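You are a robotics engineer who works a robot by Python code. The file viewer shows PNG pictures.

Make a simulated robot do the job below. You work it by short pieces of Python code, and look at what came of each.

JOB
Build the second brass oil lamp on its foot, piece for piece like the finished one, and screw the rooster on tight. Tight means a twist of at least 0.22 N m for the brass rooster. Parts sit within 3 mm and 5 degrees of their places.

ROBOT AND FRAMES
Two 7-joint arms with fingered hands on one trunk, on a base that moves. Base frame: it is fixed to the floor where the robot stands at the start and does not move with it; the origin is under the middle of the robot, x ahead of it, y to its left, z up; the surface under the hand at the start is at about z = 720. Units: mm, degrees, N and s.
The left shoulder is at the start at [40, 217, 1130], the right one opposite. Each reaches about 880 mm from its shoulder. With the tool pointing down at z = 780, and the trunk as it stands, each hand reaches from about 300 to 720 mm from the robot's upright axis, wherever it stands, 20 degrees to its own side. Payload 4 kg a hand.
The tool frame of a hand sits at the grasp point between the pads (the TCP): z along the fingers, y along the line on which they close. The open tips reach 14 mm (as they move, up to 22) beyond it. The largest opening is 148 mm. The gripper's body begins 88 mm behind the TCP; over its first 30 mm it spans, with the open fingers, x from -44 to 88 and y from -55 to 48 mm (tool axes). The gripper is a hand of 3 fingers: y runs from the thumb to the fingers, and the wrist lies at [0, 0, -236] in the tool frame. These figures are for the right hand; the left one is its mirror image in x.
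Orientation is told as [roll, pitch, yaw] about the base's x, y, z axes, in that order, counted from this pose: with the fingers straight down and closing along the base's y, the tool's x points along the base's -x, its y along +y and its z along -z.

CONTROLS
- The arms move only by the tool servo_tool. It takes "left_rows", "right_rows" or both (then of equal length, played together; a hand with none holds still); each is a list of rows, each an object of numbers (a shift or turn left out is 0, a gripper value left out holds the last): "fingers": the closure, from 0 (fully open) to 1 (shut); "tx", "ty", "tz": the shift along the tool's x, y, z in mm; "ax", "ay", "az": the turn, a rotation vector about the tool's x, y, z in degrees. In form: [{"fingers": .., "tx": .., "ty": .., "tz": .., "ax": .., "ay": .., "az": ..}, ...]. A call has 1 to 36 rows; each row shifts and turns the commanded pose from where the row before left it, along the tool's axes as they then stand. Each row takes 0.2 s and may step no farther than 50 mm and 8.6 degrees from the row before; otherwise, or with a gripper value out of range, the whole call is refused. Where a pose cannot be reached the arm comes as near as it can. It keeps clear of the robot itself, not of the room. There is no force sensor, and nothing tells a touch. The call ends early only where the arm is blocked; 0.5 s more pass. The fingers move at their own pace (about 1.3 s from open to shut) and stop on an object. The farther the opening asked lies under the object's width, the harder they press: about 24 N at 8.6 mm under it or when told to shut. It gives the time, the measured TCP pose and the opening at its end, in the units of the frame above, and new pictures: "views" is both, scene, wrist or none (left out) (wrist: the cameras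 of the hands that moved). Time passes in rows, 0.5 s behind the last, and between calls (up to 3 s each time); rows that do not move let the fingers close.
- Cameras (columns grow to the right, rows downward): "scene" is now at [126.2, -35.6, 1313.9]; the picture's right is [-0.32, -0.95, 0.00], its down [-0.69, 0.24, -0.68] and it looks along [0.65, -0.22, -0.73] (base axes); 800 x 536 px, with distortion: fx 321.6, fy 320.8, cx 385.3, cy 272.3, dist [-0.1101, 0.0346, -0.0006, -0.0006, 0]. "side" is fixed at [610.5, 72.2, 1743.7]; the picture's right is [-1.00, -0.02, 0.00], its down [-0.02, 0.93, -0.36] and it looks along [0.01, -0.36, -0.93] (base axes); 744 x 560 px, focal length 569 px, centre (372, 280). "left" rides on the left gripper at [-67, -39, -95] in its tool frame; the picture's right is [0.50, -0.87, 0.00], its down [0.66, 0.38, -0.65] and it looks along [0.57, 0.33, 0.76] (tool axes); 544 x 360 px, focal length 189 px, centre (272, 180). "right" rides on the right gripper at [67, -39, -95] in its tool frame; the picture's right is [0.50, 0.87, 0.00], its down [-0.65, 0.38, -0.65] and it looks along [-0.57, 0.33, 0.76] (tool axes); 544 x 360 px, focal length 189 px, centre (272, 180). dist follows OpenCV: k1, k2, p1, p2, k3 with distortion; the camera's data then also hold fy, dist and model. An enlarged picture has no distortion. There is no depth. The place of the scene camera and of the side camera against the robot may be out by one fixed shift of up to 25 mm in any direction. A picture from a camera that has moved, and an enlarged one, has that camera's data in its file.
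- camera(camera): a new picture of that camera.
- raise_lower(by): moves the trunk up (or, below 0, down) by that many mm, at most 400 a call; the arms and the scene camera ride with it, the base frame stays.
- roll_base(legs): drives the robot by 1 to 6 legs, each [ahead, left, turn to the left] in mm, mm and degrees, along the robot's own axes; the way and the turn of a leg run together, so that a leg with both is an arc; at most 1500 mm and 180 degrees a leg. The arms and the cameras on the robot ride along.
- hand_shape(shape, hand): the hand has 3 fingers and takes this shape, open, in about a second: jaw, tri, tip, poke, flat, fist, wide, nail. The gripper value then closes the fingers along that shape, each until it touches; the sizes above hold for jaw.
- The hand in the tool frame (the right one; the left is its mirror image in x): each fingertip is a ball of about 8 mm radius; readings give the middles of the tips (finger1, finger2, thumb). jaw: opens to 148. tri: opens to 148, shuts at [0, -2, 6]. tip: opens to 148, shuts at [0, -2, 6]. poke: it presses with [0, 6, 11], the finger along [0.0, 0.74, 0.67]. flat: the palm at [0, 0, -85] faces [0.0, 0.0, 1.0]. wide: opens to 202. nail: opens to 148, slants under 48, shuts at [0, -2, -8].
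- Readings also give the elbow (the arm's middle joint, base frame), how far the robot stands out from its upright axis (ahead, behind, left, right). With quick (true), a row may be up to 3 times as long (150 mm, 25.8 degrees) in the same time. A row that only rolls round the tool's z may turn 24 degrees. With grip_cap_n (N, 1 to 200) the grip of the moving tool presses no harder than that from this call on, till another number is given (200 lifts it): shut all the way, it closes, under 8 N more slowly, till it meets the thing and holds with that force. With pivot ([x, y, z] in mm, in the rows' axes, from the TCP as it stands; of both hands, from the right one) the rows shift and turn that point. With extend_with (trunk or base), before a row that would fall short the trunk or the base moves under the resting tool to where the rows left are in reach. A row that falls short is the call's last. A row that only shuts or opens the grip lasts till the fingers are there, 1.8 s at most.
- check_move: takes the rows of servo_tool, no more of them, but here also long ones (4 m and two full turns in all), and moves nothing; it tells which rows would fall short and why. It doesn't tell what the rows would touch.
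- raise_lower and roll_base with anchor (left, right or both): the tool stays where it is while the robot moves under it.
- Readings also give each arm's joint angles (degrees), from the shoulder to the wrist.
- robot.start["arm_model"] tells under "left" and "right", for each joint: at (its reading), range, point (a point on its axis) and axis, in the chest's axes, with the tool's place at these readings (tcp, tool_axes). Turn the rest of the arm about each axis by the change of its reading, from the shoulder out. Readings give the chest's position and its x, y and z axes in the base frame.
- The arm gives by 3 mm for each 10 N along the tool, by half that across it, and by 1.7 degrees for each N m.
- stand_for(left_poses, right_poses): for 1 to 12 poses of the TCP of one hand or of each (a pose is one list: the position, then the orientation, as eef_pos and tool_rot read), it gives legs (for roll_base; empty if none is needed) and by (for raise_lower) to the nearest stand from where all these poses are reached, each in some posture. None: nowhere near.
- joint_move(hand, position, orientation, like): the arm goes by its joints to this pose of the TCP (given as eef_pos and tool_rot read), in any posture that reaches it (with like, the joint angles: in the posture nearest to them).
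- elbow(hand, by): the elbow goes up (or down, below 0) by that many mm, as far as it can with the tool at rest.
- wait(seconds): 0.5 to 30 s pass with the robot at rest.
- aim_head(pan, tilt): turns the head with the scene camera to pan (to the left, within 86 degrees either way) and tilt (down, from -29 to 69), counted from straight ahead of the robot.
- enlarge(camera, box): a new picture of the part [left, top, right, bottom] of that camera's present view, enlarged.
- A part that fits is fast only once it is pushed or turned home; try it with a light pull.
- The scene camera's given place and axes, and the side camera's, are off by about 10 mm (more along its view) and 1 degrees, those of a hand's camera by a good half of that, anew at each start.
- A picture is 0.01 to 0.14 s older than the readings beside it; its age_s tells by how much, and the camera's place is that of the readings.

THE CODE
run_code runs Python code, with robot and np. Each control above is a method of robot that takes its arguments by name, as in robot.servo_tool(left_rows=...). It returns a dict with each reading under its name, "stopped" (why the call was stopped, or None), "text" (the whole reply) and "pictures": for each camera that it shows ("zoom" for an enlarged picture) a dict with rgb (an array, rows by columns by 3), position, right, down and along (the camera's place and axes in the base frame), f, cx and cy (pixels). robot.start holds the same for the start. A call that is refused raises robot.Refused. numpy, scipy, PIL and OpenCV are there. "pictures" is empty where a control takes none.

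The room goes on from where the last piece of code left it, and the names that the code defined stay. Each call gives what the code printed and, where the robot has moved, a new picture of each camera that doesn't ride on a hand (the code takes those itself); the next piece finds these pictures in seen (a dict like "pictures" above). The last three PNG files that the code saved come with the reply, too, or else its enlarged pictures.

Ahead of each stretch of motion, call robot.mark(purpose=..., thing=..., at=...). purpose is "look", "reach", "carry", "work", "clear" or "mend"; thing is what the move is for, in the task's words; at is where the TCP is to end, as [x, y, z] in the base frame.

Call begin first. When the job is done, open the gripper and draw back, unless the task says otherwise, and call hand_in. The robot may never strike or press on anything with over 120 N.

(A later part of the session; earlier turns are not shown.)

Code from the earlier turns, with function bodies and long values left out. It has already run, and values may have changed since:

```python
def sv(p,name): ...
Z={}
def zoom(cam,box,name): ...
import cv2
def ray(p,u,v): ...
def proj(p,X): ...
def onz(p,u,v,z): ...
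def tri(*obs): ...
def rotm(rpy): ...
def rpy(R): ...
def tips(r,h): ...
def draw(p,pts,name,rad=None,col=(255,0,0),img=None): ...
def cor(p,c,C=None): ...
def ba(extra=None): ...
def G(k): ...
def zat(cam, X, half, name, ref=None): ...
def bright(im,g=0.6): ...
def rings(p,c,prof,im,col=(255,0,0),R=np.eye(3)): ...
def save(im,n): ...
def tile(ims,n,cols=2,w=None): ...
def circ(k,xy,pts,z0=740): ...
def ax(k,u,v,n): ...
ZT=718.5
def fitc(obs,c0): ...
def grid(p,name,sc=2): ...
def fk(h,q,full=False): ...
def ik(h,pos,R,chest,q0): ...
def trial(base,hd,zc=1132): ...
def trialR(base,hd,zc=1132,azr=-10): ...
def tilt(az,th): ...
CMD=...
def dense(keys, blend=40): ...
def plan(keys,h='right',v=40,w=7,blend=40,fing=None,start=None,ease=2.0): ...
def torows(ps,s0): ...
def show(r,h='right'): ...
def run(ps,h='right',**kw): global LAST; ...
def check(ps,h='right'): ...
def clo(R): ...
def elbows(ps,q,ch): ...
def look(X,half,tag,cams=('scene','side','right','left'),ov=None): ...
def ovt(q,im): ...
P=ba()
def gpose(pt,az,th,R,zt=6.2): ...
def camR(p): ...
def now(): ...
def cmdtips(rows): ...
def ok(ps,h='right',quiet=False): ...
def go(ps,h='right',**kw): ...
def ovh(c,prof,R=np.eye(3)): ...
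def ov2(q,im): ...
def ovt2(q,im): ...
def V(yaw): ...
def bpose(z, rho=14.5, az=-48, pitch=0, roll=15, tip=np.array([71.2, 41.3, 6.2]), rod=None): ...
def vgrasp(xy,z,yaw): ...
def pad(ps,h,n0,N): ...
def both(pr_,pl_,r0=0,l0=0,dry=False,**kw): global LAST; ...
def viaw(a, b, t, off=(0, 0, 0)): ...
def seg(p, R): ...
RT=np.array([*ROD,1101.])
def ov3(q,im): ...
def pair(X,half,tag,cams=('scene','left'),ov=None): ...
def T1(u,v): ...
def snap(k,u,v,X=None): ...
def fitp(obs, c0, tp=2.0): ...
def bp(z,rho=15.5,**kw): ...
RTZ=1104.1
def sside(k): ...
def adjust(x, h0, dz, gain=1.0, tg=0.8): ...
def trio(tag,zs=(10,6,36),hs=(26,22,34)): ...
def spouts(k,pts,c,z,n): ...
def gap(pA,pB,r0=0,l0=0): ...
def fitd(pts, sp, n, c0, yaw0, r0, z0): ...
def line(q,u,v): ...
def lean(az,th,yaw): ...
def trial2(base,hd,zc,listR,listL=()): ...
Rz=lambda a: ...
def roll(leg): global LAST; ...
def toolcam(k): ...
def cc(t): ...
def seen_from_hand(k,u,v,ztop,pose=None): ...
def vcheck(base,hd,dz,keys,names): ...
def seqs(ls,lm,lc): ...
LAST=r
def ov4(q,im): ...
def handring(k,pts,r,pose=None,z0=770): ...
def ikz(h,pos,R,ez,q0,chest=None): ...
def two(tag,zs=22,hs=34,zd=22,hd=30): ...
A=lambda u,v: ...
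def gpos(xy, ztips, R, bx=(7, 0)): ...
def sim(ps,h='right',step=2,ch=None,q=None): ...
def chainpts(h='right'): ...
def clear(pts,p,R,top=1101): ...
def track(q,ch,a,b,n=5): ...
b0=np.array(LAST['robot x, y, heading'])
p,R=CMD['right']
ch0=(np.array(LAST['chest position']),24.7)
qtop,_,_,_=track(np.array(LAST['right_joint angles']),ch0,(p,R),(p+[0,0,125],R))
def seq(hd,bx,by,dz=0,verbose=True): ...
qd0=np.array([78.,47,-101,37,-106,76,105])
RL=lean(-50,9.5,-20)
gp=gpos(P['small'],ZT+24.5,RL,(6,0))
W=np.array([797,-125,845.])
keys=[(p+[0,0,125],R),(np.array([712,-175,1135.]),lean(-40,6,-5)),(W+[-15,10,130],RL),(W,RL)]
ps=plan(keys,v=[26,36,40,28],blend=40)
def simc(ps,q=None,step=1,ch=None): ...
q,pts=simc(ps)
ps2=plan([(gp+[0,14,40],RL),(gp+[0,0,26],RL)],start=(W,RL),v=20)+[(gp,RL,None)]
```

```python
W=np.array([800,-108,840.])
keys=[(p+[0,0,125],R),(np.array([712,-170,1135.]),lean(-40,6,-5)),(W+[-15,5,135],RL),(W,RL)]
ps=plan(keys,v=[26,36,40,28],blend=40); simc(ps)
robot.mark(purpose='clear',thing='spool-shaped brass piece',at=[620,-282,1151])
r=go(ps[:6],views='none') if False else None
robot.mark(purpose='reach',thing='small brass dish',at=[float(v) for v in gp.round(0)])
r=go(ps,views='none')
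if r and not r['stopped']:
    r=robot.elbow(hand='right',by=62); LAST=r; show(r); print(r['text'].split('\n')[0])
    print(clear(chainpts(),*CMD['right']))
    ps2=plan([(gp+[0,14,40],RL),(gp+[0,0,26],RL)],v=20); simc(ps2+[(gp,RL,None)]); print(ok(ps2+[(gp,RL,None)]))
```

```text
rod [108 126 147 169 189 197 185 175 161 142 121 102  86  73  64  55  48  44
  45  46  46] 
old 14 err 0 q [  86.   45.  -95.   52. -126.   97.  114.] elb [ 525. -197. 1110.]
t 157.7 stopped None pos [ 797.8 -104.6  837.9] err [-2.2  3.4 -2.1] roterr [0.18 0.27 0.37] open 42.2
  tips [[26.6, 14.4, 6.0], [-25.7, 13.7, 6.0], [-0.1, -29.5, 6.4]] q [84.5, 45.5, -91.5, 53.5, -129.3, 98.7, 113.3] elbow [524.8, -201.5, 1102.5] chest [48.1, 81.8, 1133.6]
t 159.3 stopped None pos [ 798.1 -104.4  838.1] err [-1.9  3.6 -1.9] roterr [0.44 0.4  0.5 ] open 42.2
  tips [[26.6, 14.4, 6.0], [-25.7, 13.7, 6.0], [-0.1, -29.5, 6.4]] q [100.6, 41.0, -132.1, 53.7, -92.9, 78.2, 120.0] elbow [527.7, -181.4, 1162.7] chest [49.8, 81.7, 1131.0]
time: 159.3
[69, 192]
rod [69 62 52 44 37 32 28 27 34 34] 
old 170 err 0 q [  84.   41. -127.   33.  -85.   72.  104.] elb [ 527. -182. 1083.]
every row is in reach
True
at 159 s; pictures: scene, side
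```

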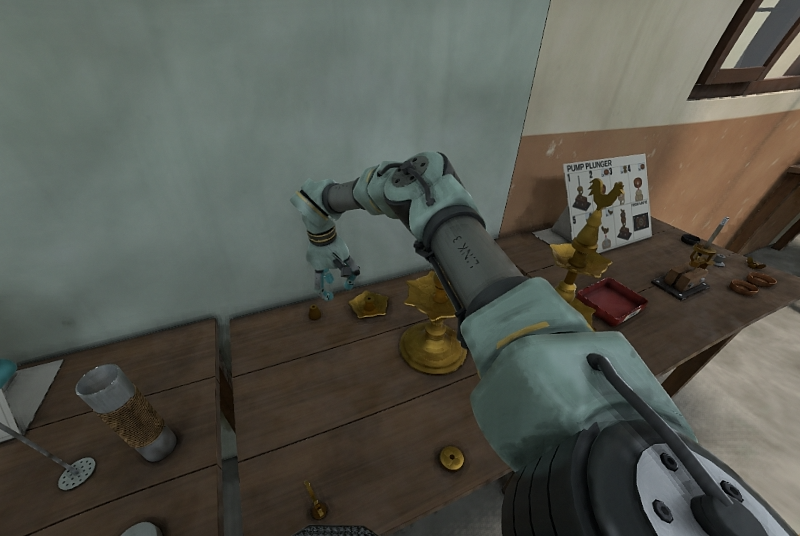

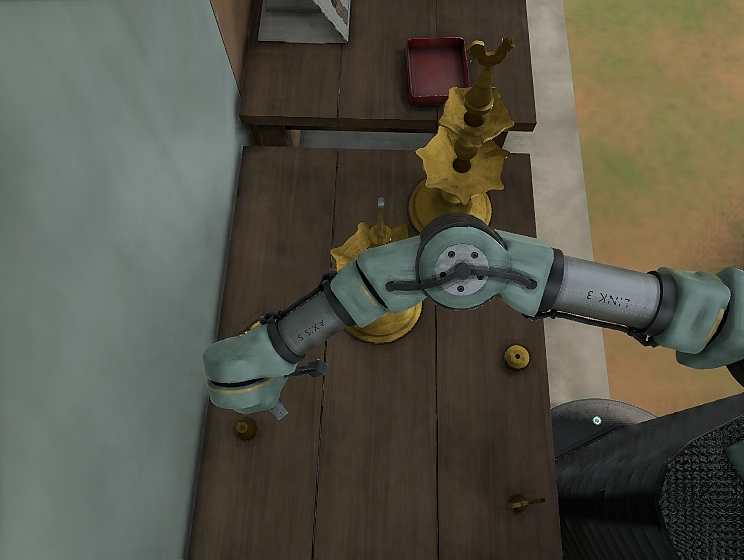

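```python
ps_=cor(seen['side'],'side'); print('table back edge',onz(ps_,222,330,ZT).round(0),onz(ps_,204,450,ZT).round(0))
Q=look(P['small'],70,'m0',cams=('side','right'))
print(proj(G('m0_right'),P['small'])*1.45+[800,0])
```

```text
table back edge [ 898. -223.  718.] [905. -12. 719.]
[[1194.60886059  261.11126856]]
at 159 s; pictures: t1.png
```

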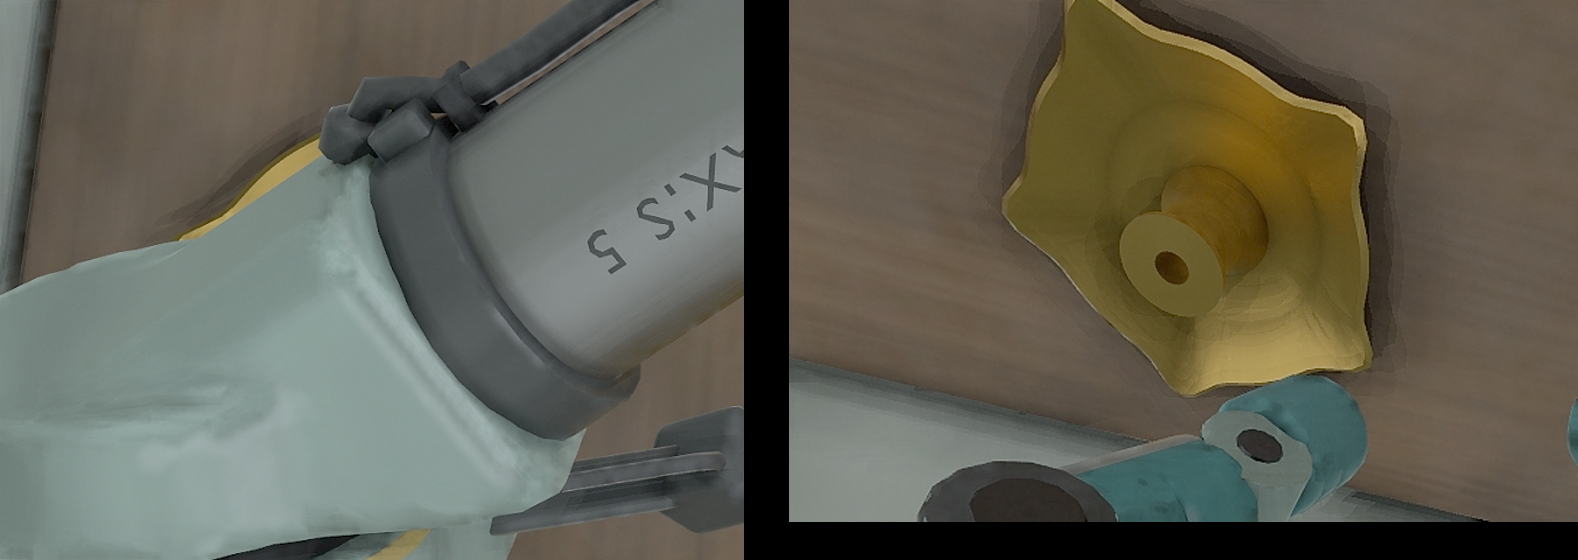

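```python
X=seen_from_hand('m0_right',(1171-789)/1.45,267.5/1.45,ZT+36+3); print(X)
gp=np.array([X[0],X[1],ZT+24.5+3])-RL@np.array([0,-1,6.1]); print(gp)
ps2=plan([(gp+[0,14,40],RL),(gp+[0,0,26],RL)],v=18); q,pts=simc(ps2+[(gp,RL,None)])
```

```text
[ 811.91797992 -197.20444385  757.5       ]
[ 811.61725539 -195.49875796  751.93381837]
rod [69 63 54 46 39 33 28 25 24 31 31] 
old 167 err 0 q [  84.   42. -127.   33.  -86.   72.  104.] elb [ 526. -185. 1084.]
at 159 s; pictures: none, as the robot has not moved
```

```python
RL=lean(-54,10,-20); gp=np.array([X[0],X[1],ZT+24.5+3])-RL@np.array([0,-1,6.1])
ps2=plan([(gp+[0,16,36],RL),(gp+[0,0,25],RL)],v=16); q,pts=simc(ps2+[(gp,RL,None)])
robot.mark(purpose='reach',thing='small brass dish',at=[float(v) for v in gp.round(0)])
r=go(ps2,views='none'); print(clear(chainpts(),*CMD['right']))
Q=look(P['small']+[0,0,5],50,'m1',cams=('scene','right'))
```

```text
rod [69 63 56 49 43 38 33 29 27 34 34] 
old 171 err 0 q [  84.   41. -127.   32.  -86.   72.  104.] elb [ 527. -182. 1083.]
t 161.4 stopped None pos [ 809.8 -192.3  773.5] err [-1.8  3.1 -3.4] roterr [0.53 0.21 0.35] open 42.2
  tips [[26.6, 14.4, 6.0], [-25.7, 13.7, 6.0], [-0.1, -29.5, 6.4]] q [87.8, 44.4, -124.7, 39.1, -91.8, 74.5, 106.8] elbow [521.6, -199.3, 1102.0] chest [50.3, 81.8, 1131.7]
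[21, 162]
at 161 s; pictures: scene, side, t1.png
```

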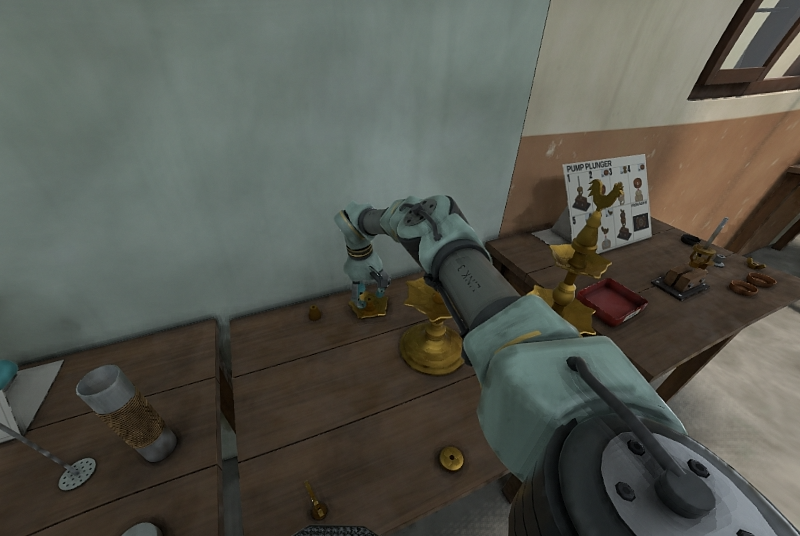

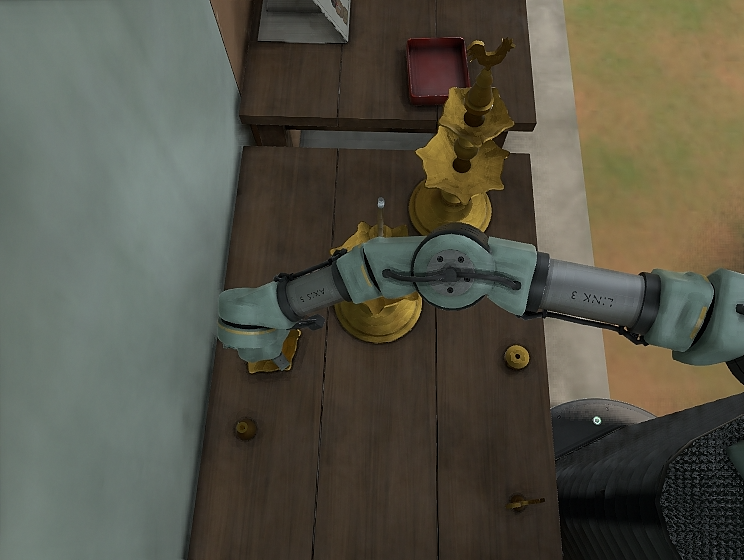

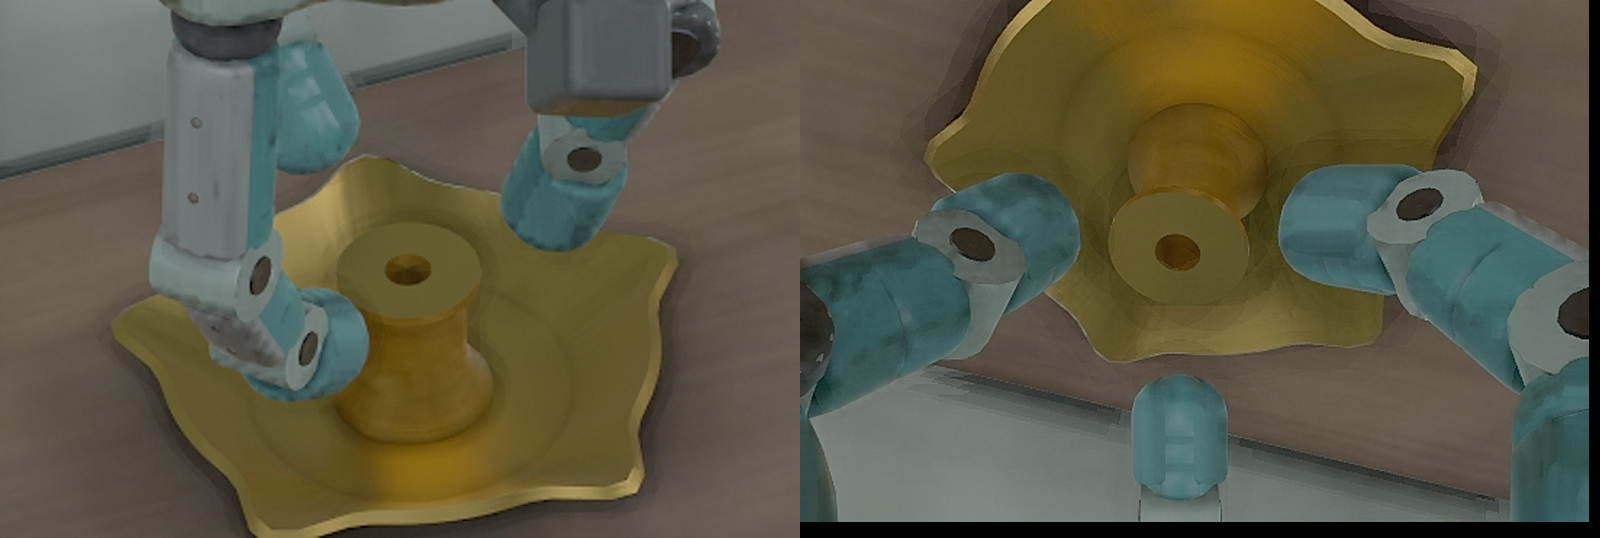

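```python
print(handring('m1_right',[T1(1109.5,243),T1(1249,251),T1(1180,192),T1(1176,305)],14,z0=757))
for z in (756,757.5,760): print(seen_from_hand('m1_right',*T1(1177.5,252),z))
tp=tips(LAST,'right'); print(tp.round(1), tp.mean(0).round(1))
print('cmd tips mid',(CMD['right'][0]+RL@np.mean(LAST['right_fingertips'],0)).round(1))
qs=G('m1_scene'); print(onz(qs,408,269,ZT+36).round(1),P['small'])
for (u,v),t in zip([(312,345),(548,215),(318,135)],tp[[0,2,1]]): print(onz(qs,u,v,t[2]).round(1),t.round(1))
```

```text
(array([ 813.9, -198.5,  754.6]), array([-0.07, -0.07,  0.08,  0.06]))
[ 812.73620442 -198.74412429  756.        ]
[ 811.52321754 -198.71592134  757.5       ]
[ 809.50157276 -198.66891643  760.        ]
[[ 790.4 -170.9  762.6]
 [ 839.1 -188.7  769.9]
 [ 800.5 -220.8  769.8]] [ 810.  -193.5  767.5]
cmd tips mid [ 811.9 -196.6  770.9]
[ 810.1 -196.7  754.5] [ 806.79190243 -194.14786484  753.44113779]
[ 788.6 -169.3  762.6] [ 790.4 -170.9  762.6]
[ 797.6 -221.   769.8] [ 800.5 -220.8  769.8]
[ 837.4 -189.   769.9] [ 839.1 -188.7  769.9]
at 161 s; pictures: none, as the robot has not moved
```

```python
gp=gp+[1.2,-2.4,-0.3]
ps=plan([(gp+[0,0,12],RL),(gp,RL)],v=8,blend=5)+[(gp,RL,None),(gp,RL,1.0),(gp,RL,None)]
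robot.mark(purpose='reach',thing='small brass dish',at=[float(v) for v in gp.round(0)])
r=go(ps,views='none',grip_cap_n=20); print(clear(chainpts(),*CMD['right']))
Q=look(P['small']+[0,0,-5],50,'m2',cams=('scene','right'))
```

```text
t 164.7 stopped None pos [ 812.5 -195.   748.9] err [-0.3  2.8 -2.7] roterr [0.53 0.21 0.45] open 17.7
  tips [[16.8, 10.1, 7.8], [-10.1, 6.1, 7.1], [0.1, -21.3, 5.9]] q [83.1, 41.9, -122.8, 32.4, -89.6, 73.2, 103.6] elbow [525.3, -184.8, 1079.4] chest [50.3, 81.9, 1131.7]
[31, 172]
at 165 s; pictures: scene, side, t1.png
```

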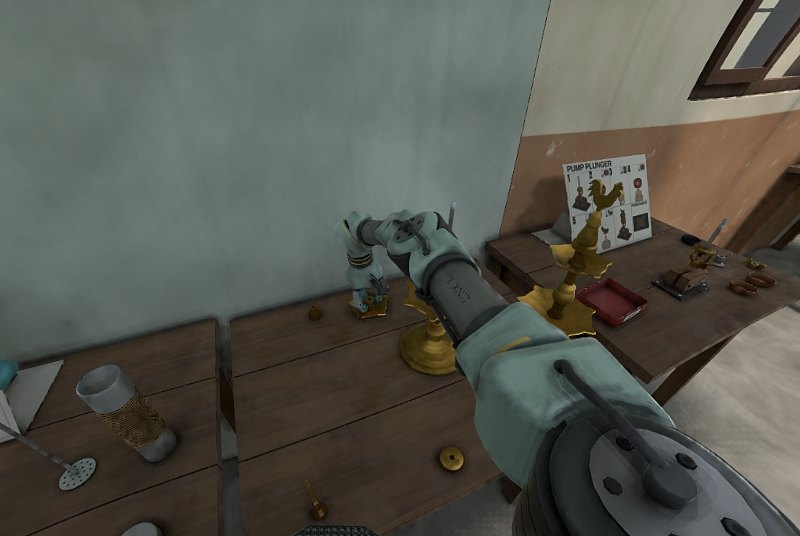

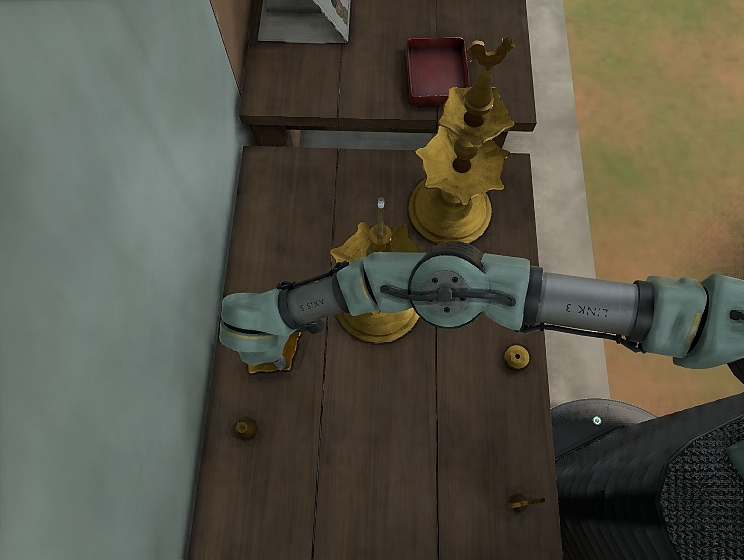

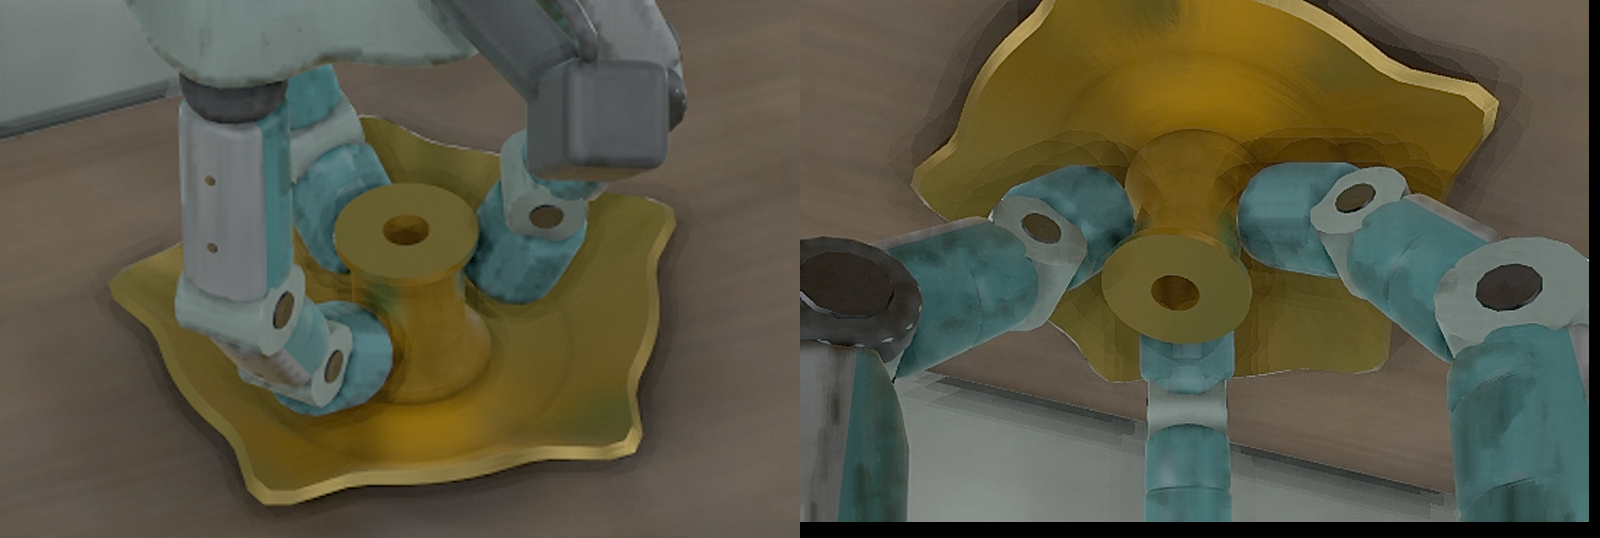

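```python
Rs=Rz(30)@RL; tgt=np.array([RT[0]+4.0,RT[1]+1.5,RTZ+13+31.5])
keys=[(gp+[-2,8,24],RL),(np.array([797,-112,845.]),RL),(np.array([778,-105,990.]),Rz(4)@RL),(np.array([705,-170,1160.]),Rz(18)@RL),(tgt+[14,18,20],Rs),(tgt,Rs)]
ps=plan(keys,v=[12,22,38,40,32,13],blend=35); print(len(ps)); q,pts=simc(ps)
print(ok(ps+[(tgt-[0,0,z],Rs,None) for z in (40,80,112)]))
```

```text
24
rod [ 32  30  29  31  35  43  53  62  75  90 108 127 145 164 185 208 227 229
 230 229 227 221 214 212 212] 
old 56 err 0 q [ 167.   72. -140.   88. -136.  142.   56.] elb [ 363. -387. 1253.]
every row is in reach
True
at 165 s; pictures: scene, side
```

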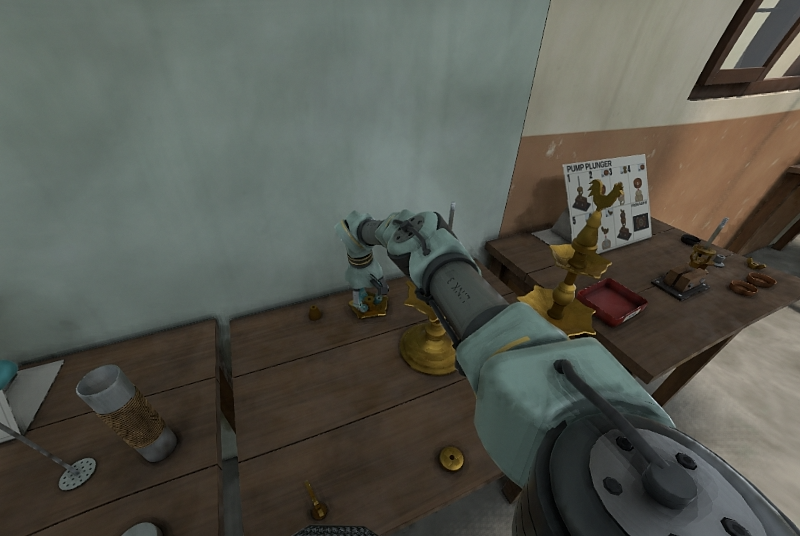

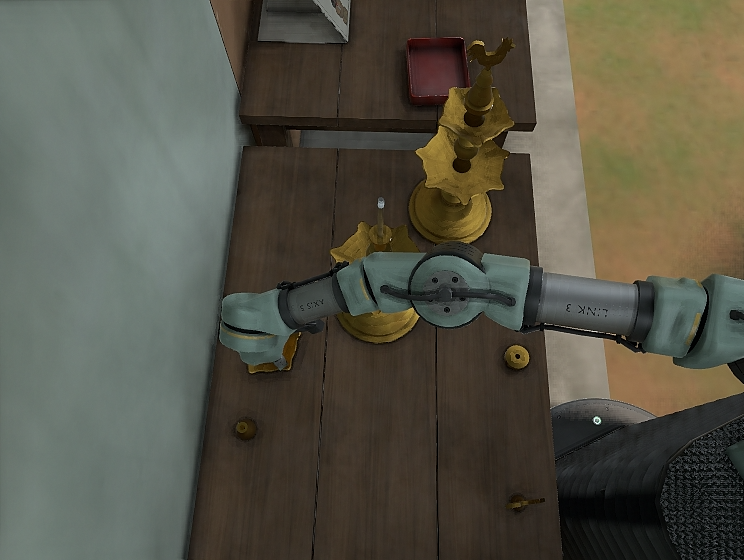

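```python
keys[0]=(gp+[-2,13,22],RL)
ps=plan(keys,v=[12,22,38,40,32,13],blend=35)
robot.mark(purpose='carry',thing='small brass dish',at=[float(v) for v in tgt.round(0)])
r=go(ps,views='none')
Q=look(RT+[0,0,22],56,'m3',cams=('scene','side','right'))
```

```text
t 169.9 stopped None pos [ 617.9 -284.7 1145.8] err [ 0.3 -1.5 -2.8] roterr [0.29 0.23 0.44] open 0.0
  tips [[6.3, 2.7, 6.1], [-4.3, 2.9, 5.0], [-0.4, -5.2, 5.2]] q [163.7, 73.7, -134.7, 88.8, -141.2, 146.7, 52.9] elbow [364.6, -386.8, 1241.7] chest [47.9, 80.8, 1130.9]
at 170 s; pictures: scene, side, t1.png
```

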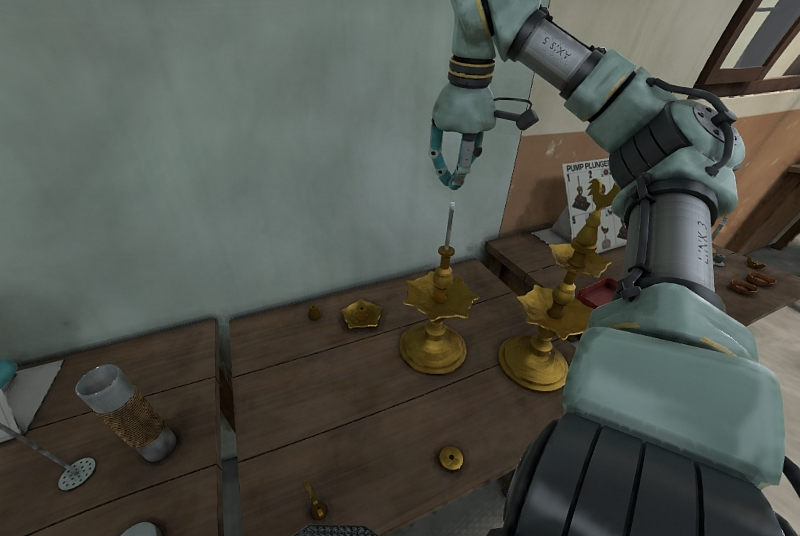

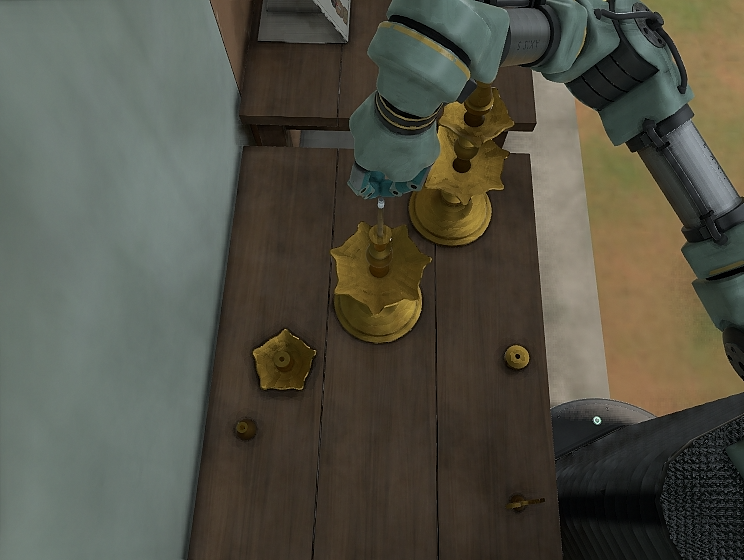

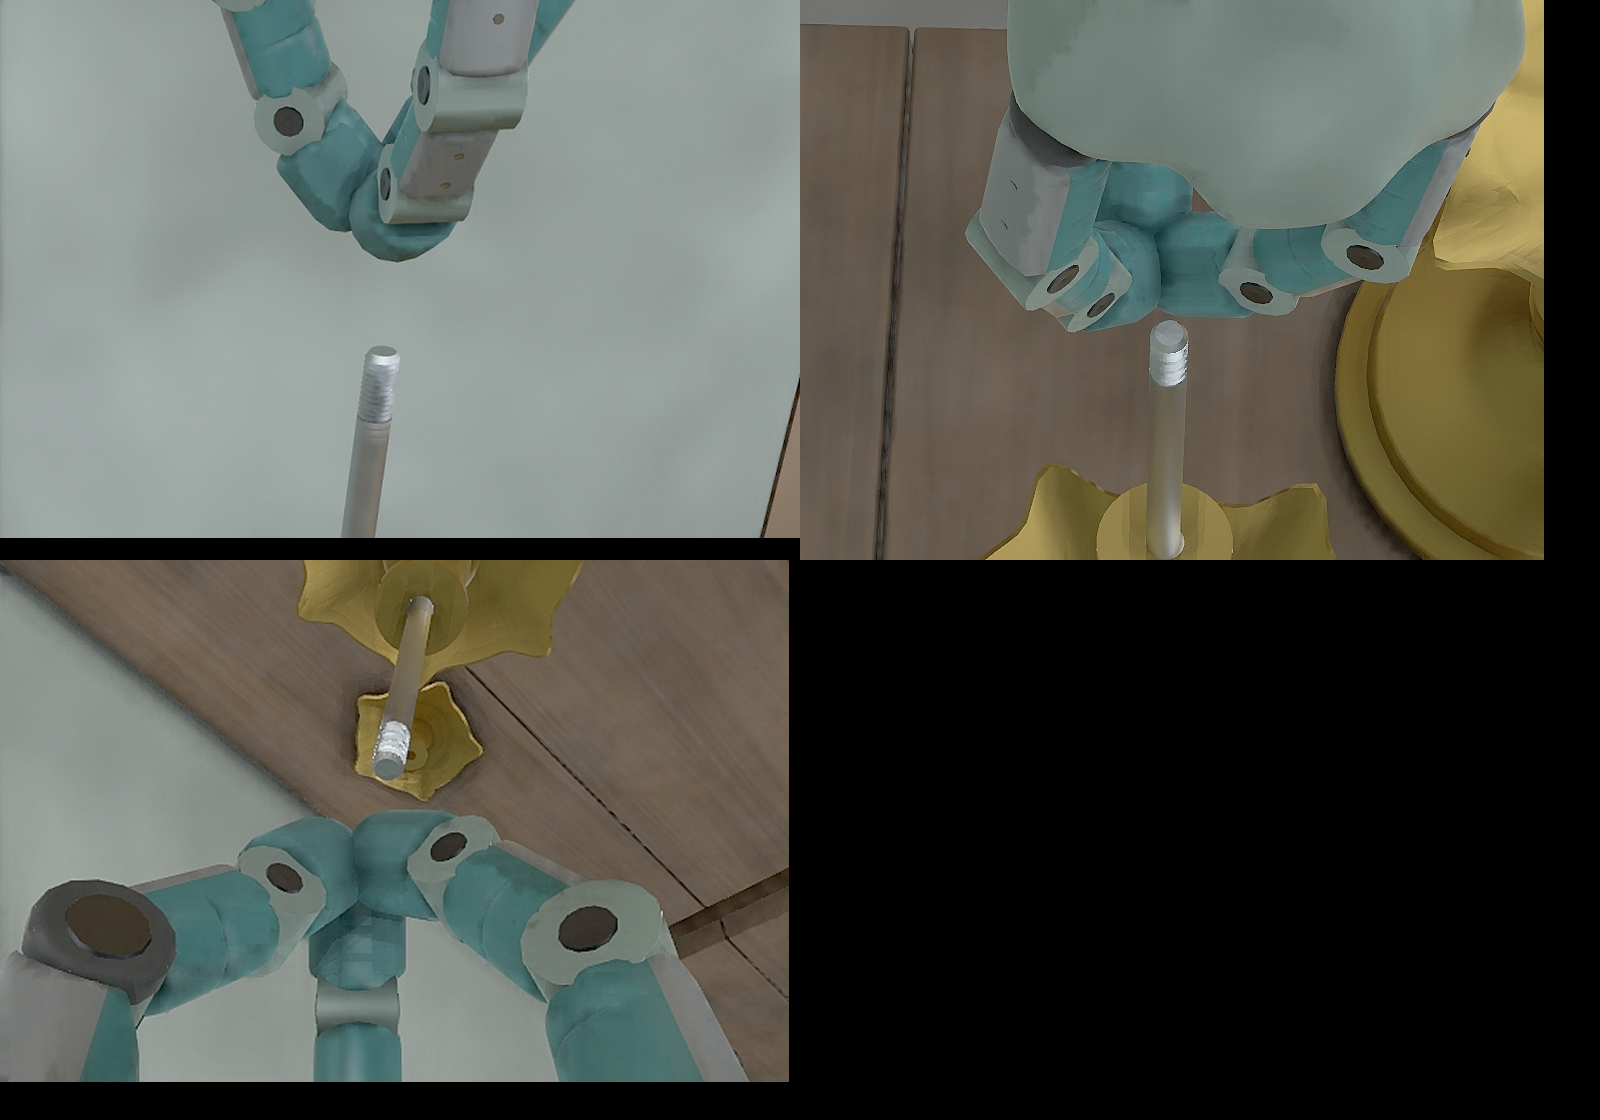

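```python
ps_=cor(seen['side'],'side'); X=onz(ps_,282,359,ZT+36); print(X)
Q=look(X-[0,0,12],66,'m4',cams=('scene','side'))
```

```text
[ 778.38018819 -162.96188177  754.5       ]
at 170 s; pictures: t1.png
```

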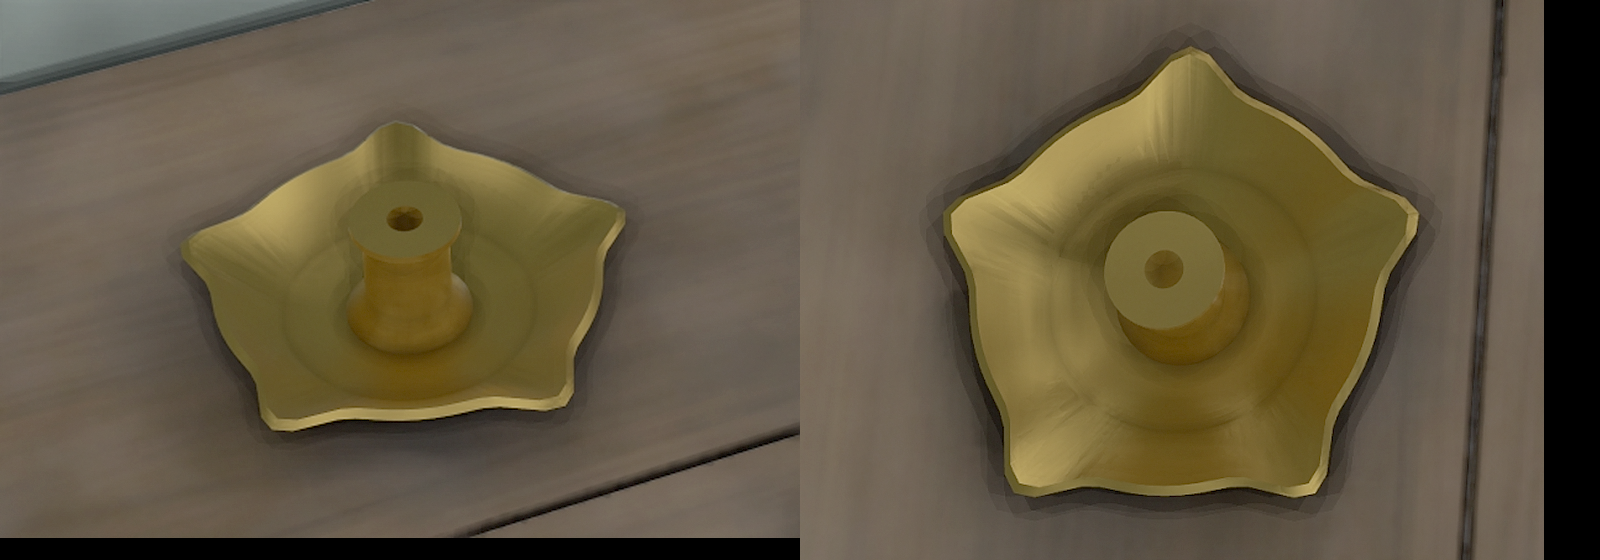

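```python
X=onz(G('m4_side'),1164-800,268.5,ZT+36); print(X, onz(G('m4_scene'),404.5,218,ZT+36)); P['small2']=X
a=spouts('m4_side',[(391,48),(618,214),(522,493),(220,493),(146,214)],X[:2],ZT+20,5)
qd0=np.array(LAST['right_joint angles'])
for az,th in [(0,0),(-80,3),(-70,4),(-80,6)]:
    Rg=lean(az,th,-25); g=gpos(X,ZT+25,Rg,(6,-3)); 
    q,e,pts=ik('right',g+[0,0,25],Rg,ch0,np.array([78.,45,-92,37,-118,84,101])); s=f'{az} {th} nat {clear(pts,g,Rg)[0]} j3 {q[2]:.0f} j4 {q[3]:.0f} e {e:.1f}'
    qq,e,pt=ikz('right',g+[0,0,25],Rg,pts[3,2]+28,q,ch0); s+=f' | up: {clear(pt,g,Rg)[0]} j3 {qq[2]:.0f} j5 {qq[4]:.0f} j7 {qq[6]:.0f}'
    q,e,pts=ik('right',g,Rg,ch0,qq); print(s,'| grip',clear(pts,g,Rg)[0],q.round(0),round(e,1))
```

```text
[ 778.5242722  -162.95290454  754.5       ] [ 782.48982039 -165.74840318  754.5       ]
m4_side r [58. 60. 62. 59. 58.] az [ -90. -163.  128.   57.  -16.] -> -16.7
0 0 nat 9 j3 -92 j4 39 e 0.0 | up: 18 j3 -120 j5 -88 j7 106 | grip 25 [  83.   43. -119.   34.  -87.   80.  104.] 0.0
-80 3 nat 14 j3 -93 j4 41 e 0.0 | up: 23 j3 -120 j5 -93 j7 110 | grip 29 [  83.   43. -118.   37.  -91.   80.  108.] 0.0
-70 4 nat 12 j3 -93 j4 43 e 0.0 | up: 20 j3 -118 j5 -96 j7 112 | grip 26 [  83.   44. -117.   40.  -94.   79.  111.] 0.0
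-80 6 nat 20 j3 -95 j4 43 e 0.0 | up: 28 j3 -120 j5 -97 j7 113 | grip 34 [  84.   43. -118.   39.  -95.   80.  112.] 0.0
at 170 s; pictures: none, as the robot has not moved
```

```python
RL=lean(-80,3,-25); gp=gpos(X,ZT+24.5,RL,(6,-3)); print(gp)
W=np.array([775,-85,835.])
keys=[(np.array([700,-170,1140.]),lean(-50,5,-5)),(W+[-15,0,135],RL),(W,RL)]
ps=plan(keys,v=[36,40,28],blend=45,fing=([0,0.3,1.2,3],[1,1,clo(29),clo(29)])); simc(ps)
robot.mark(purpose='mend',thing='small brass dish',at=[float(v) for v in gp.round(0)])
r=go(ps,views='none',grip_cap_n=25)
if r and not r['stopped']:
    r=robot.elbow(hand='right',by=72); LAST=r; show(r)
    ps2=plan([(gp+[0,16,36],RL),(gp+[0,0,25],RL)],v=17); simc(ps2+[(gp,RL,None)]); print(ok(ps2+[(gp,RL,None)]))
Q=look(X,70,'m5',cams=('scene','right'))
```

```text
[ 784.89164834 -164.7333031   752.04876906]
rod [206 198 187 178 162 141 120 101  85  72  63  55  49  47  48  49  49] 
old 51 err 0 q [  86.   44.  -96.   52. -120.  100.  117.] elb [ 524. -195. 1109.]
t 173.4 stopped None pos [773.7 -83.3 834.6] err [-1.3  1.7 -0.4] roterr [0.23 0.36 0.16] open 41.9
  tips [[24.8, 15.1, 6.1], [-23.7, 14.1, 5.4], [0.3, -28.6, 5.4]] q [86.1, 45.4, -95.1, 54.5, -121.0, 100.1, 118.1] elbow [521.1, -200.9, 1108.5] chest [49.3, 81.7, 1131.7]
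t 175.2 stopped None pos [773.9 -83.  835. ] err [-1.1  2.   0. ] roterr [0.19 0.27 0.16] open 41.9
  tips [[24.8, 15.1, 6.1], [-23.7, 14.1, 5.4], [0.3, -28.6, 5.4]] q [102.9, 38.7, -140.0, 54.5, -79.0, 76.9, 121.9] elbow [527.4, -167.4, 1173.7] chest [48.7, 81.6, 1131.8]
rod [82 75 65 57 49 42 36 35 40 40] 
old 179 err 0 q [  88.   41. -136.   37.  -74.   74.  107.] elb [ 528. -180. 1099.]
every row is in reach
True
at 175 s; pictures: scene, side, t1.png
```

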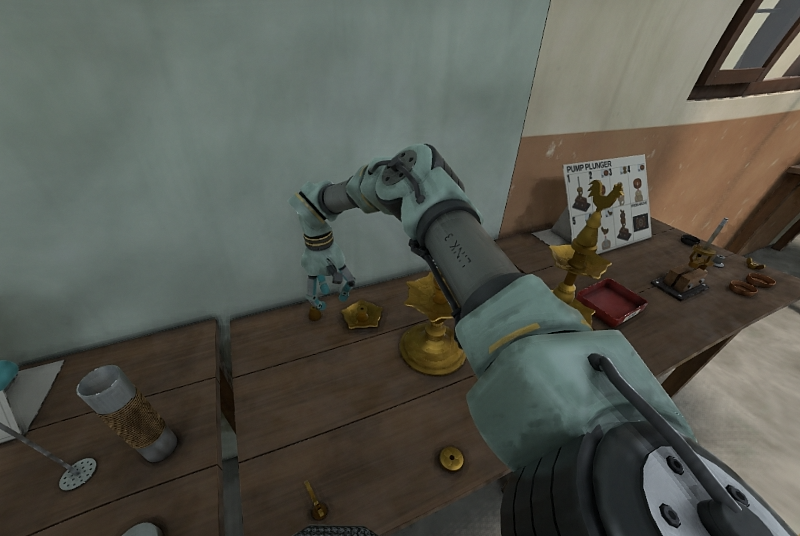

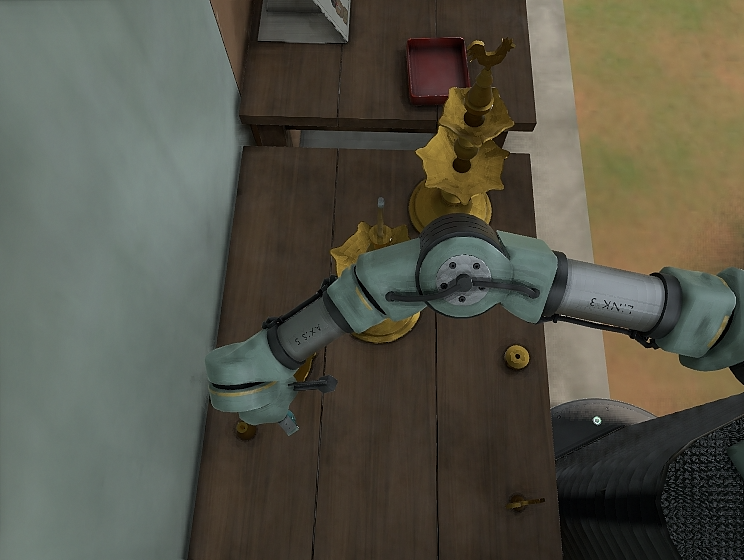

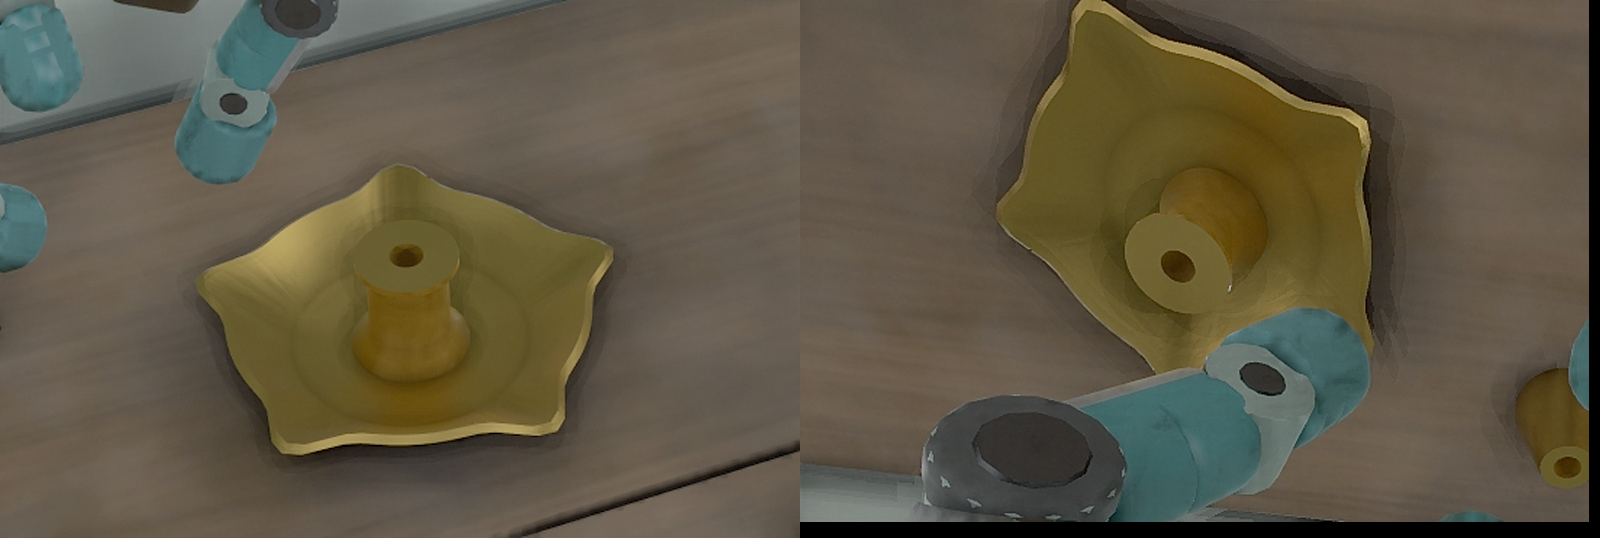

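```python
Xh=seen_from_hand('m5_right',*T1(1177.5,266),756.5); print(Xh)
gp=np.array([Xh[0]-0.5,Xh[1]-1,ZT+24.5+3])-RL@np.array([0,-1,6.1]); print(gp)
ps2=plan([(gp+[0,14,32],RL),(gp+[0,0,20],RL)],v=16)
robot.mark(purpose='mend',thing='small brass dish',at=[float(v) for v in gp.round(0)])
r=go(ps2,views='none'); print(clear(chainpts(),*CMD['right']))
Q=look(X+[0,0,5],42,'m6',cams=('scene','right'))
```

```text
[ 783.98782063 -165.05247477  756.5       ]
[ 783.85519677 -164.83287333  752.04876906]
t 177.6 stopped None pos [ 782.8 -164.4  770.3] err [-1.1  0.4 -1.7] roterr [0.23 0.36 0.16] open 41.9
  tips [[24.8, 15.1, 6.1], [-23.7, 14.1, 5.4], [0.3, -28.6, 5.4]] q [88.9, 45.1, -124.7, 43.2, -88.2, 78.5, 111.0] elbow [522.8, -201.7, 1105.6] chest [48.3, 80.9, 1130.2]
[21, 158]
at 178 s; pictures: scene, side, t1.png
```

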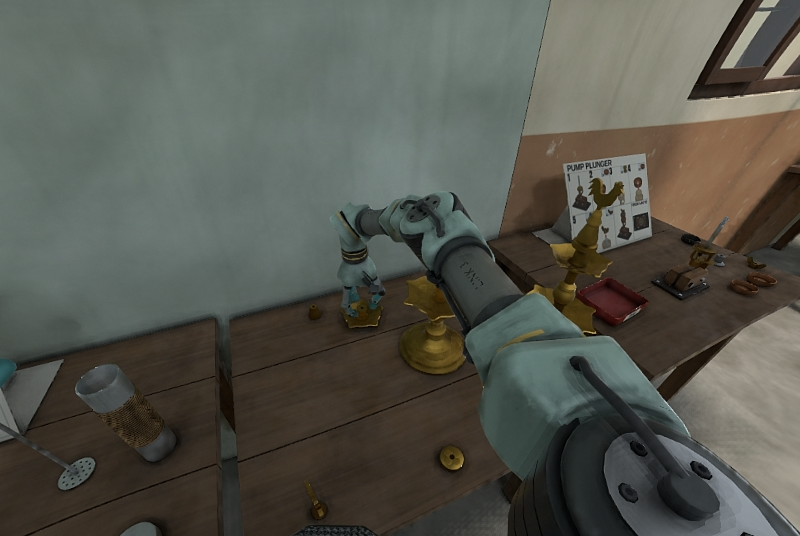

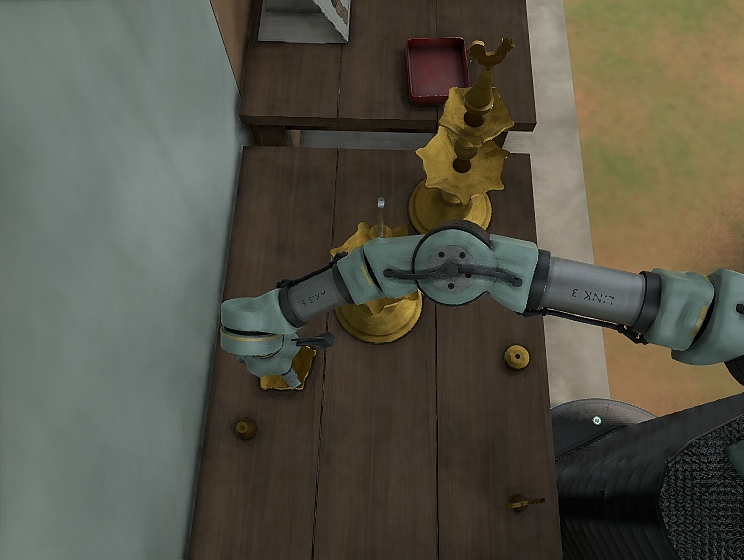

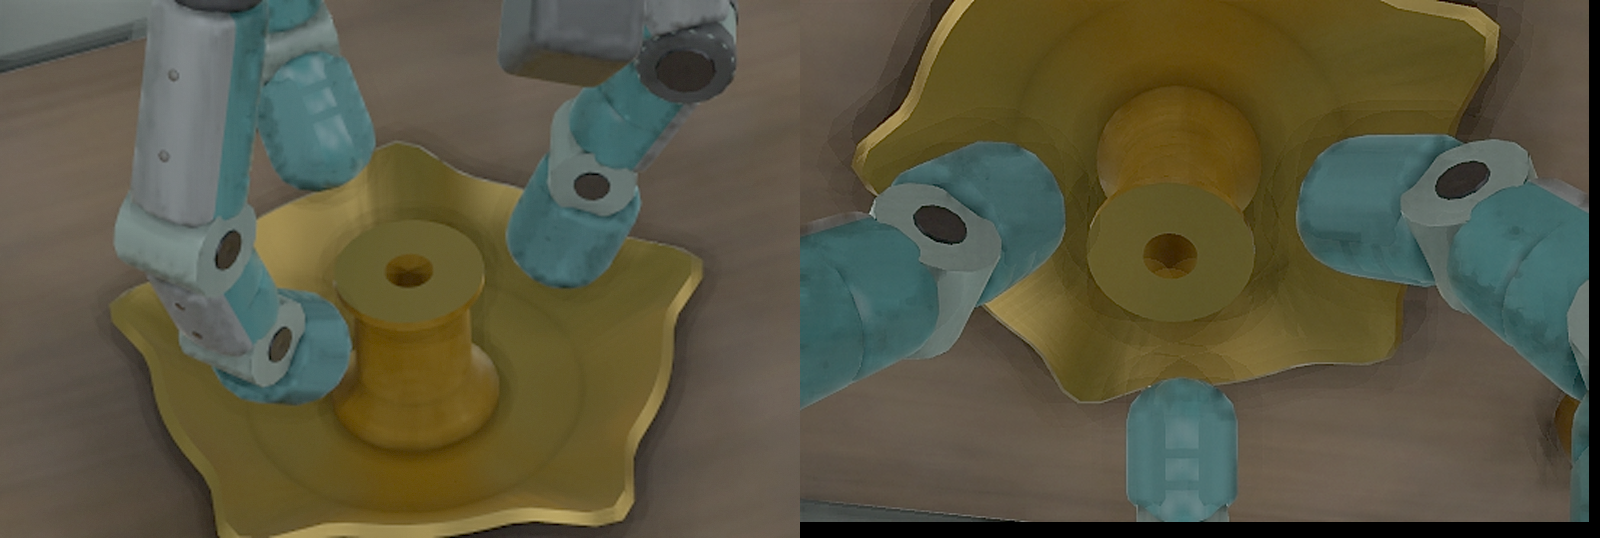

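```python
print(handring('m6_right',[T1(1087.5,252),T1(1254,255),T1(1171,183),T1(1171,322)],14,z0=757))
for z in (755,756.2,757.5): print(seen_from_hand('m6_right',*T1(1170,255.5),z).round(1))
tp=tips(LAST,'right'); print('meas tips',tp.round(1), tp.mean(0).round(1))
print('cmd tips mid',(CMD['right'][0]+RL@np.mean(LAST['right_fingertips'],0)).round(1), 'cmd axis',(CMD['right'][0]+RL@[0,0,6]).round(1))
qs=G('m6_scene'); hub=onz(qs,409,270.5,ZT+36); print('hub by scene',hub.round(1))
T=np.array([onz(qs,u,v,t[2]) for (u,v),t in zip([(295,345),(318,135),(563,232)],tp)]); print(T.round(1),T.mean(0).round(1),(hub-T.mean(0)).round(1))
```

```text
(array([ 785.6, -167.3,  753.9]), array([-0.12, -0.12,  0.12,  0.11]))
[ 784.5 -167.4  755. ]
[ 783.6 -167.4  756.2]
[ 782.7 -167.4  757.5]
meas tips [[ 766.7 -140.6  763. ]
 [ 810.2 -161.8  764.9]
 [ 770.5 -190.5  766.1]] [ 782.5 -164.3  764.7]
cmd tips mid [ 783.6 -164.7  766.4] cmd axis [ 783.9 -165.1  766.1]
hub by scene [ 782.5 -165.7  754.5]
[[ 763.6 -137.2  763. ]
 [ 813.9 -159.5  764.9]
 [ 769.  -191.5  766.1]] [ 782.2 -162.7  764.7] [  0.3  -3.  -10.2]
at 178 s; pictures: none, as the robot has not moved
```

```python
gp=gp+[-0.7,-2.3,-1.2]
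ps=plan([(gp+[0,0,11],RL),(gp,RL)],v=8,blend=5)
r=go(ps,views='none'); print(clear(chainpts(),*CMD['right']))
Q=look(X+[0,0,-5],36,'m7',cams=('scene','right'))
def ovtool(q,im,r=14,zs=(0,)): pass
p,R=CMD['right']; tc=toolcam('m7_right'); im=bright(Z['m7_right']['rgb'])
for z,r_ in ((11.5,14),(0,11.5),(-19.5,16)):
    c=R.T@np.array([0,0,z])+[0,0,6]; im=rings(tc,c,[(0,r_)],im,R=R.T)
save(cv2.resize(im,None,fx=2,fy=2,interpolation=cv2.INTER_CUBIC),'a.png')
```

```text
t 179.1 stopped None pos [ 780.6 -164.5  749. ] err [-2.6  2.6 -1.8] roterr [0.23 0.36 0.16] open 41.9
  tips [[24.8, 15.1, 6.1], [-23.7, 14.1, 5.4], [0.3, -28.6, 5.4]] q [85.7, 44.1, -123.5, 40.6, -87.1, 76.8, 110.2] elbow [524.6, -198.5, 1088.4] chest [48.3, 80.9, 1130.2]
[25, 160]
at 179 s; pictures: scene, side, t1.png, a.png
```

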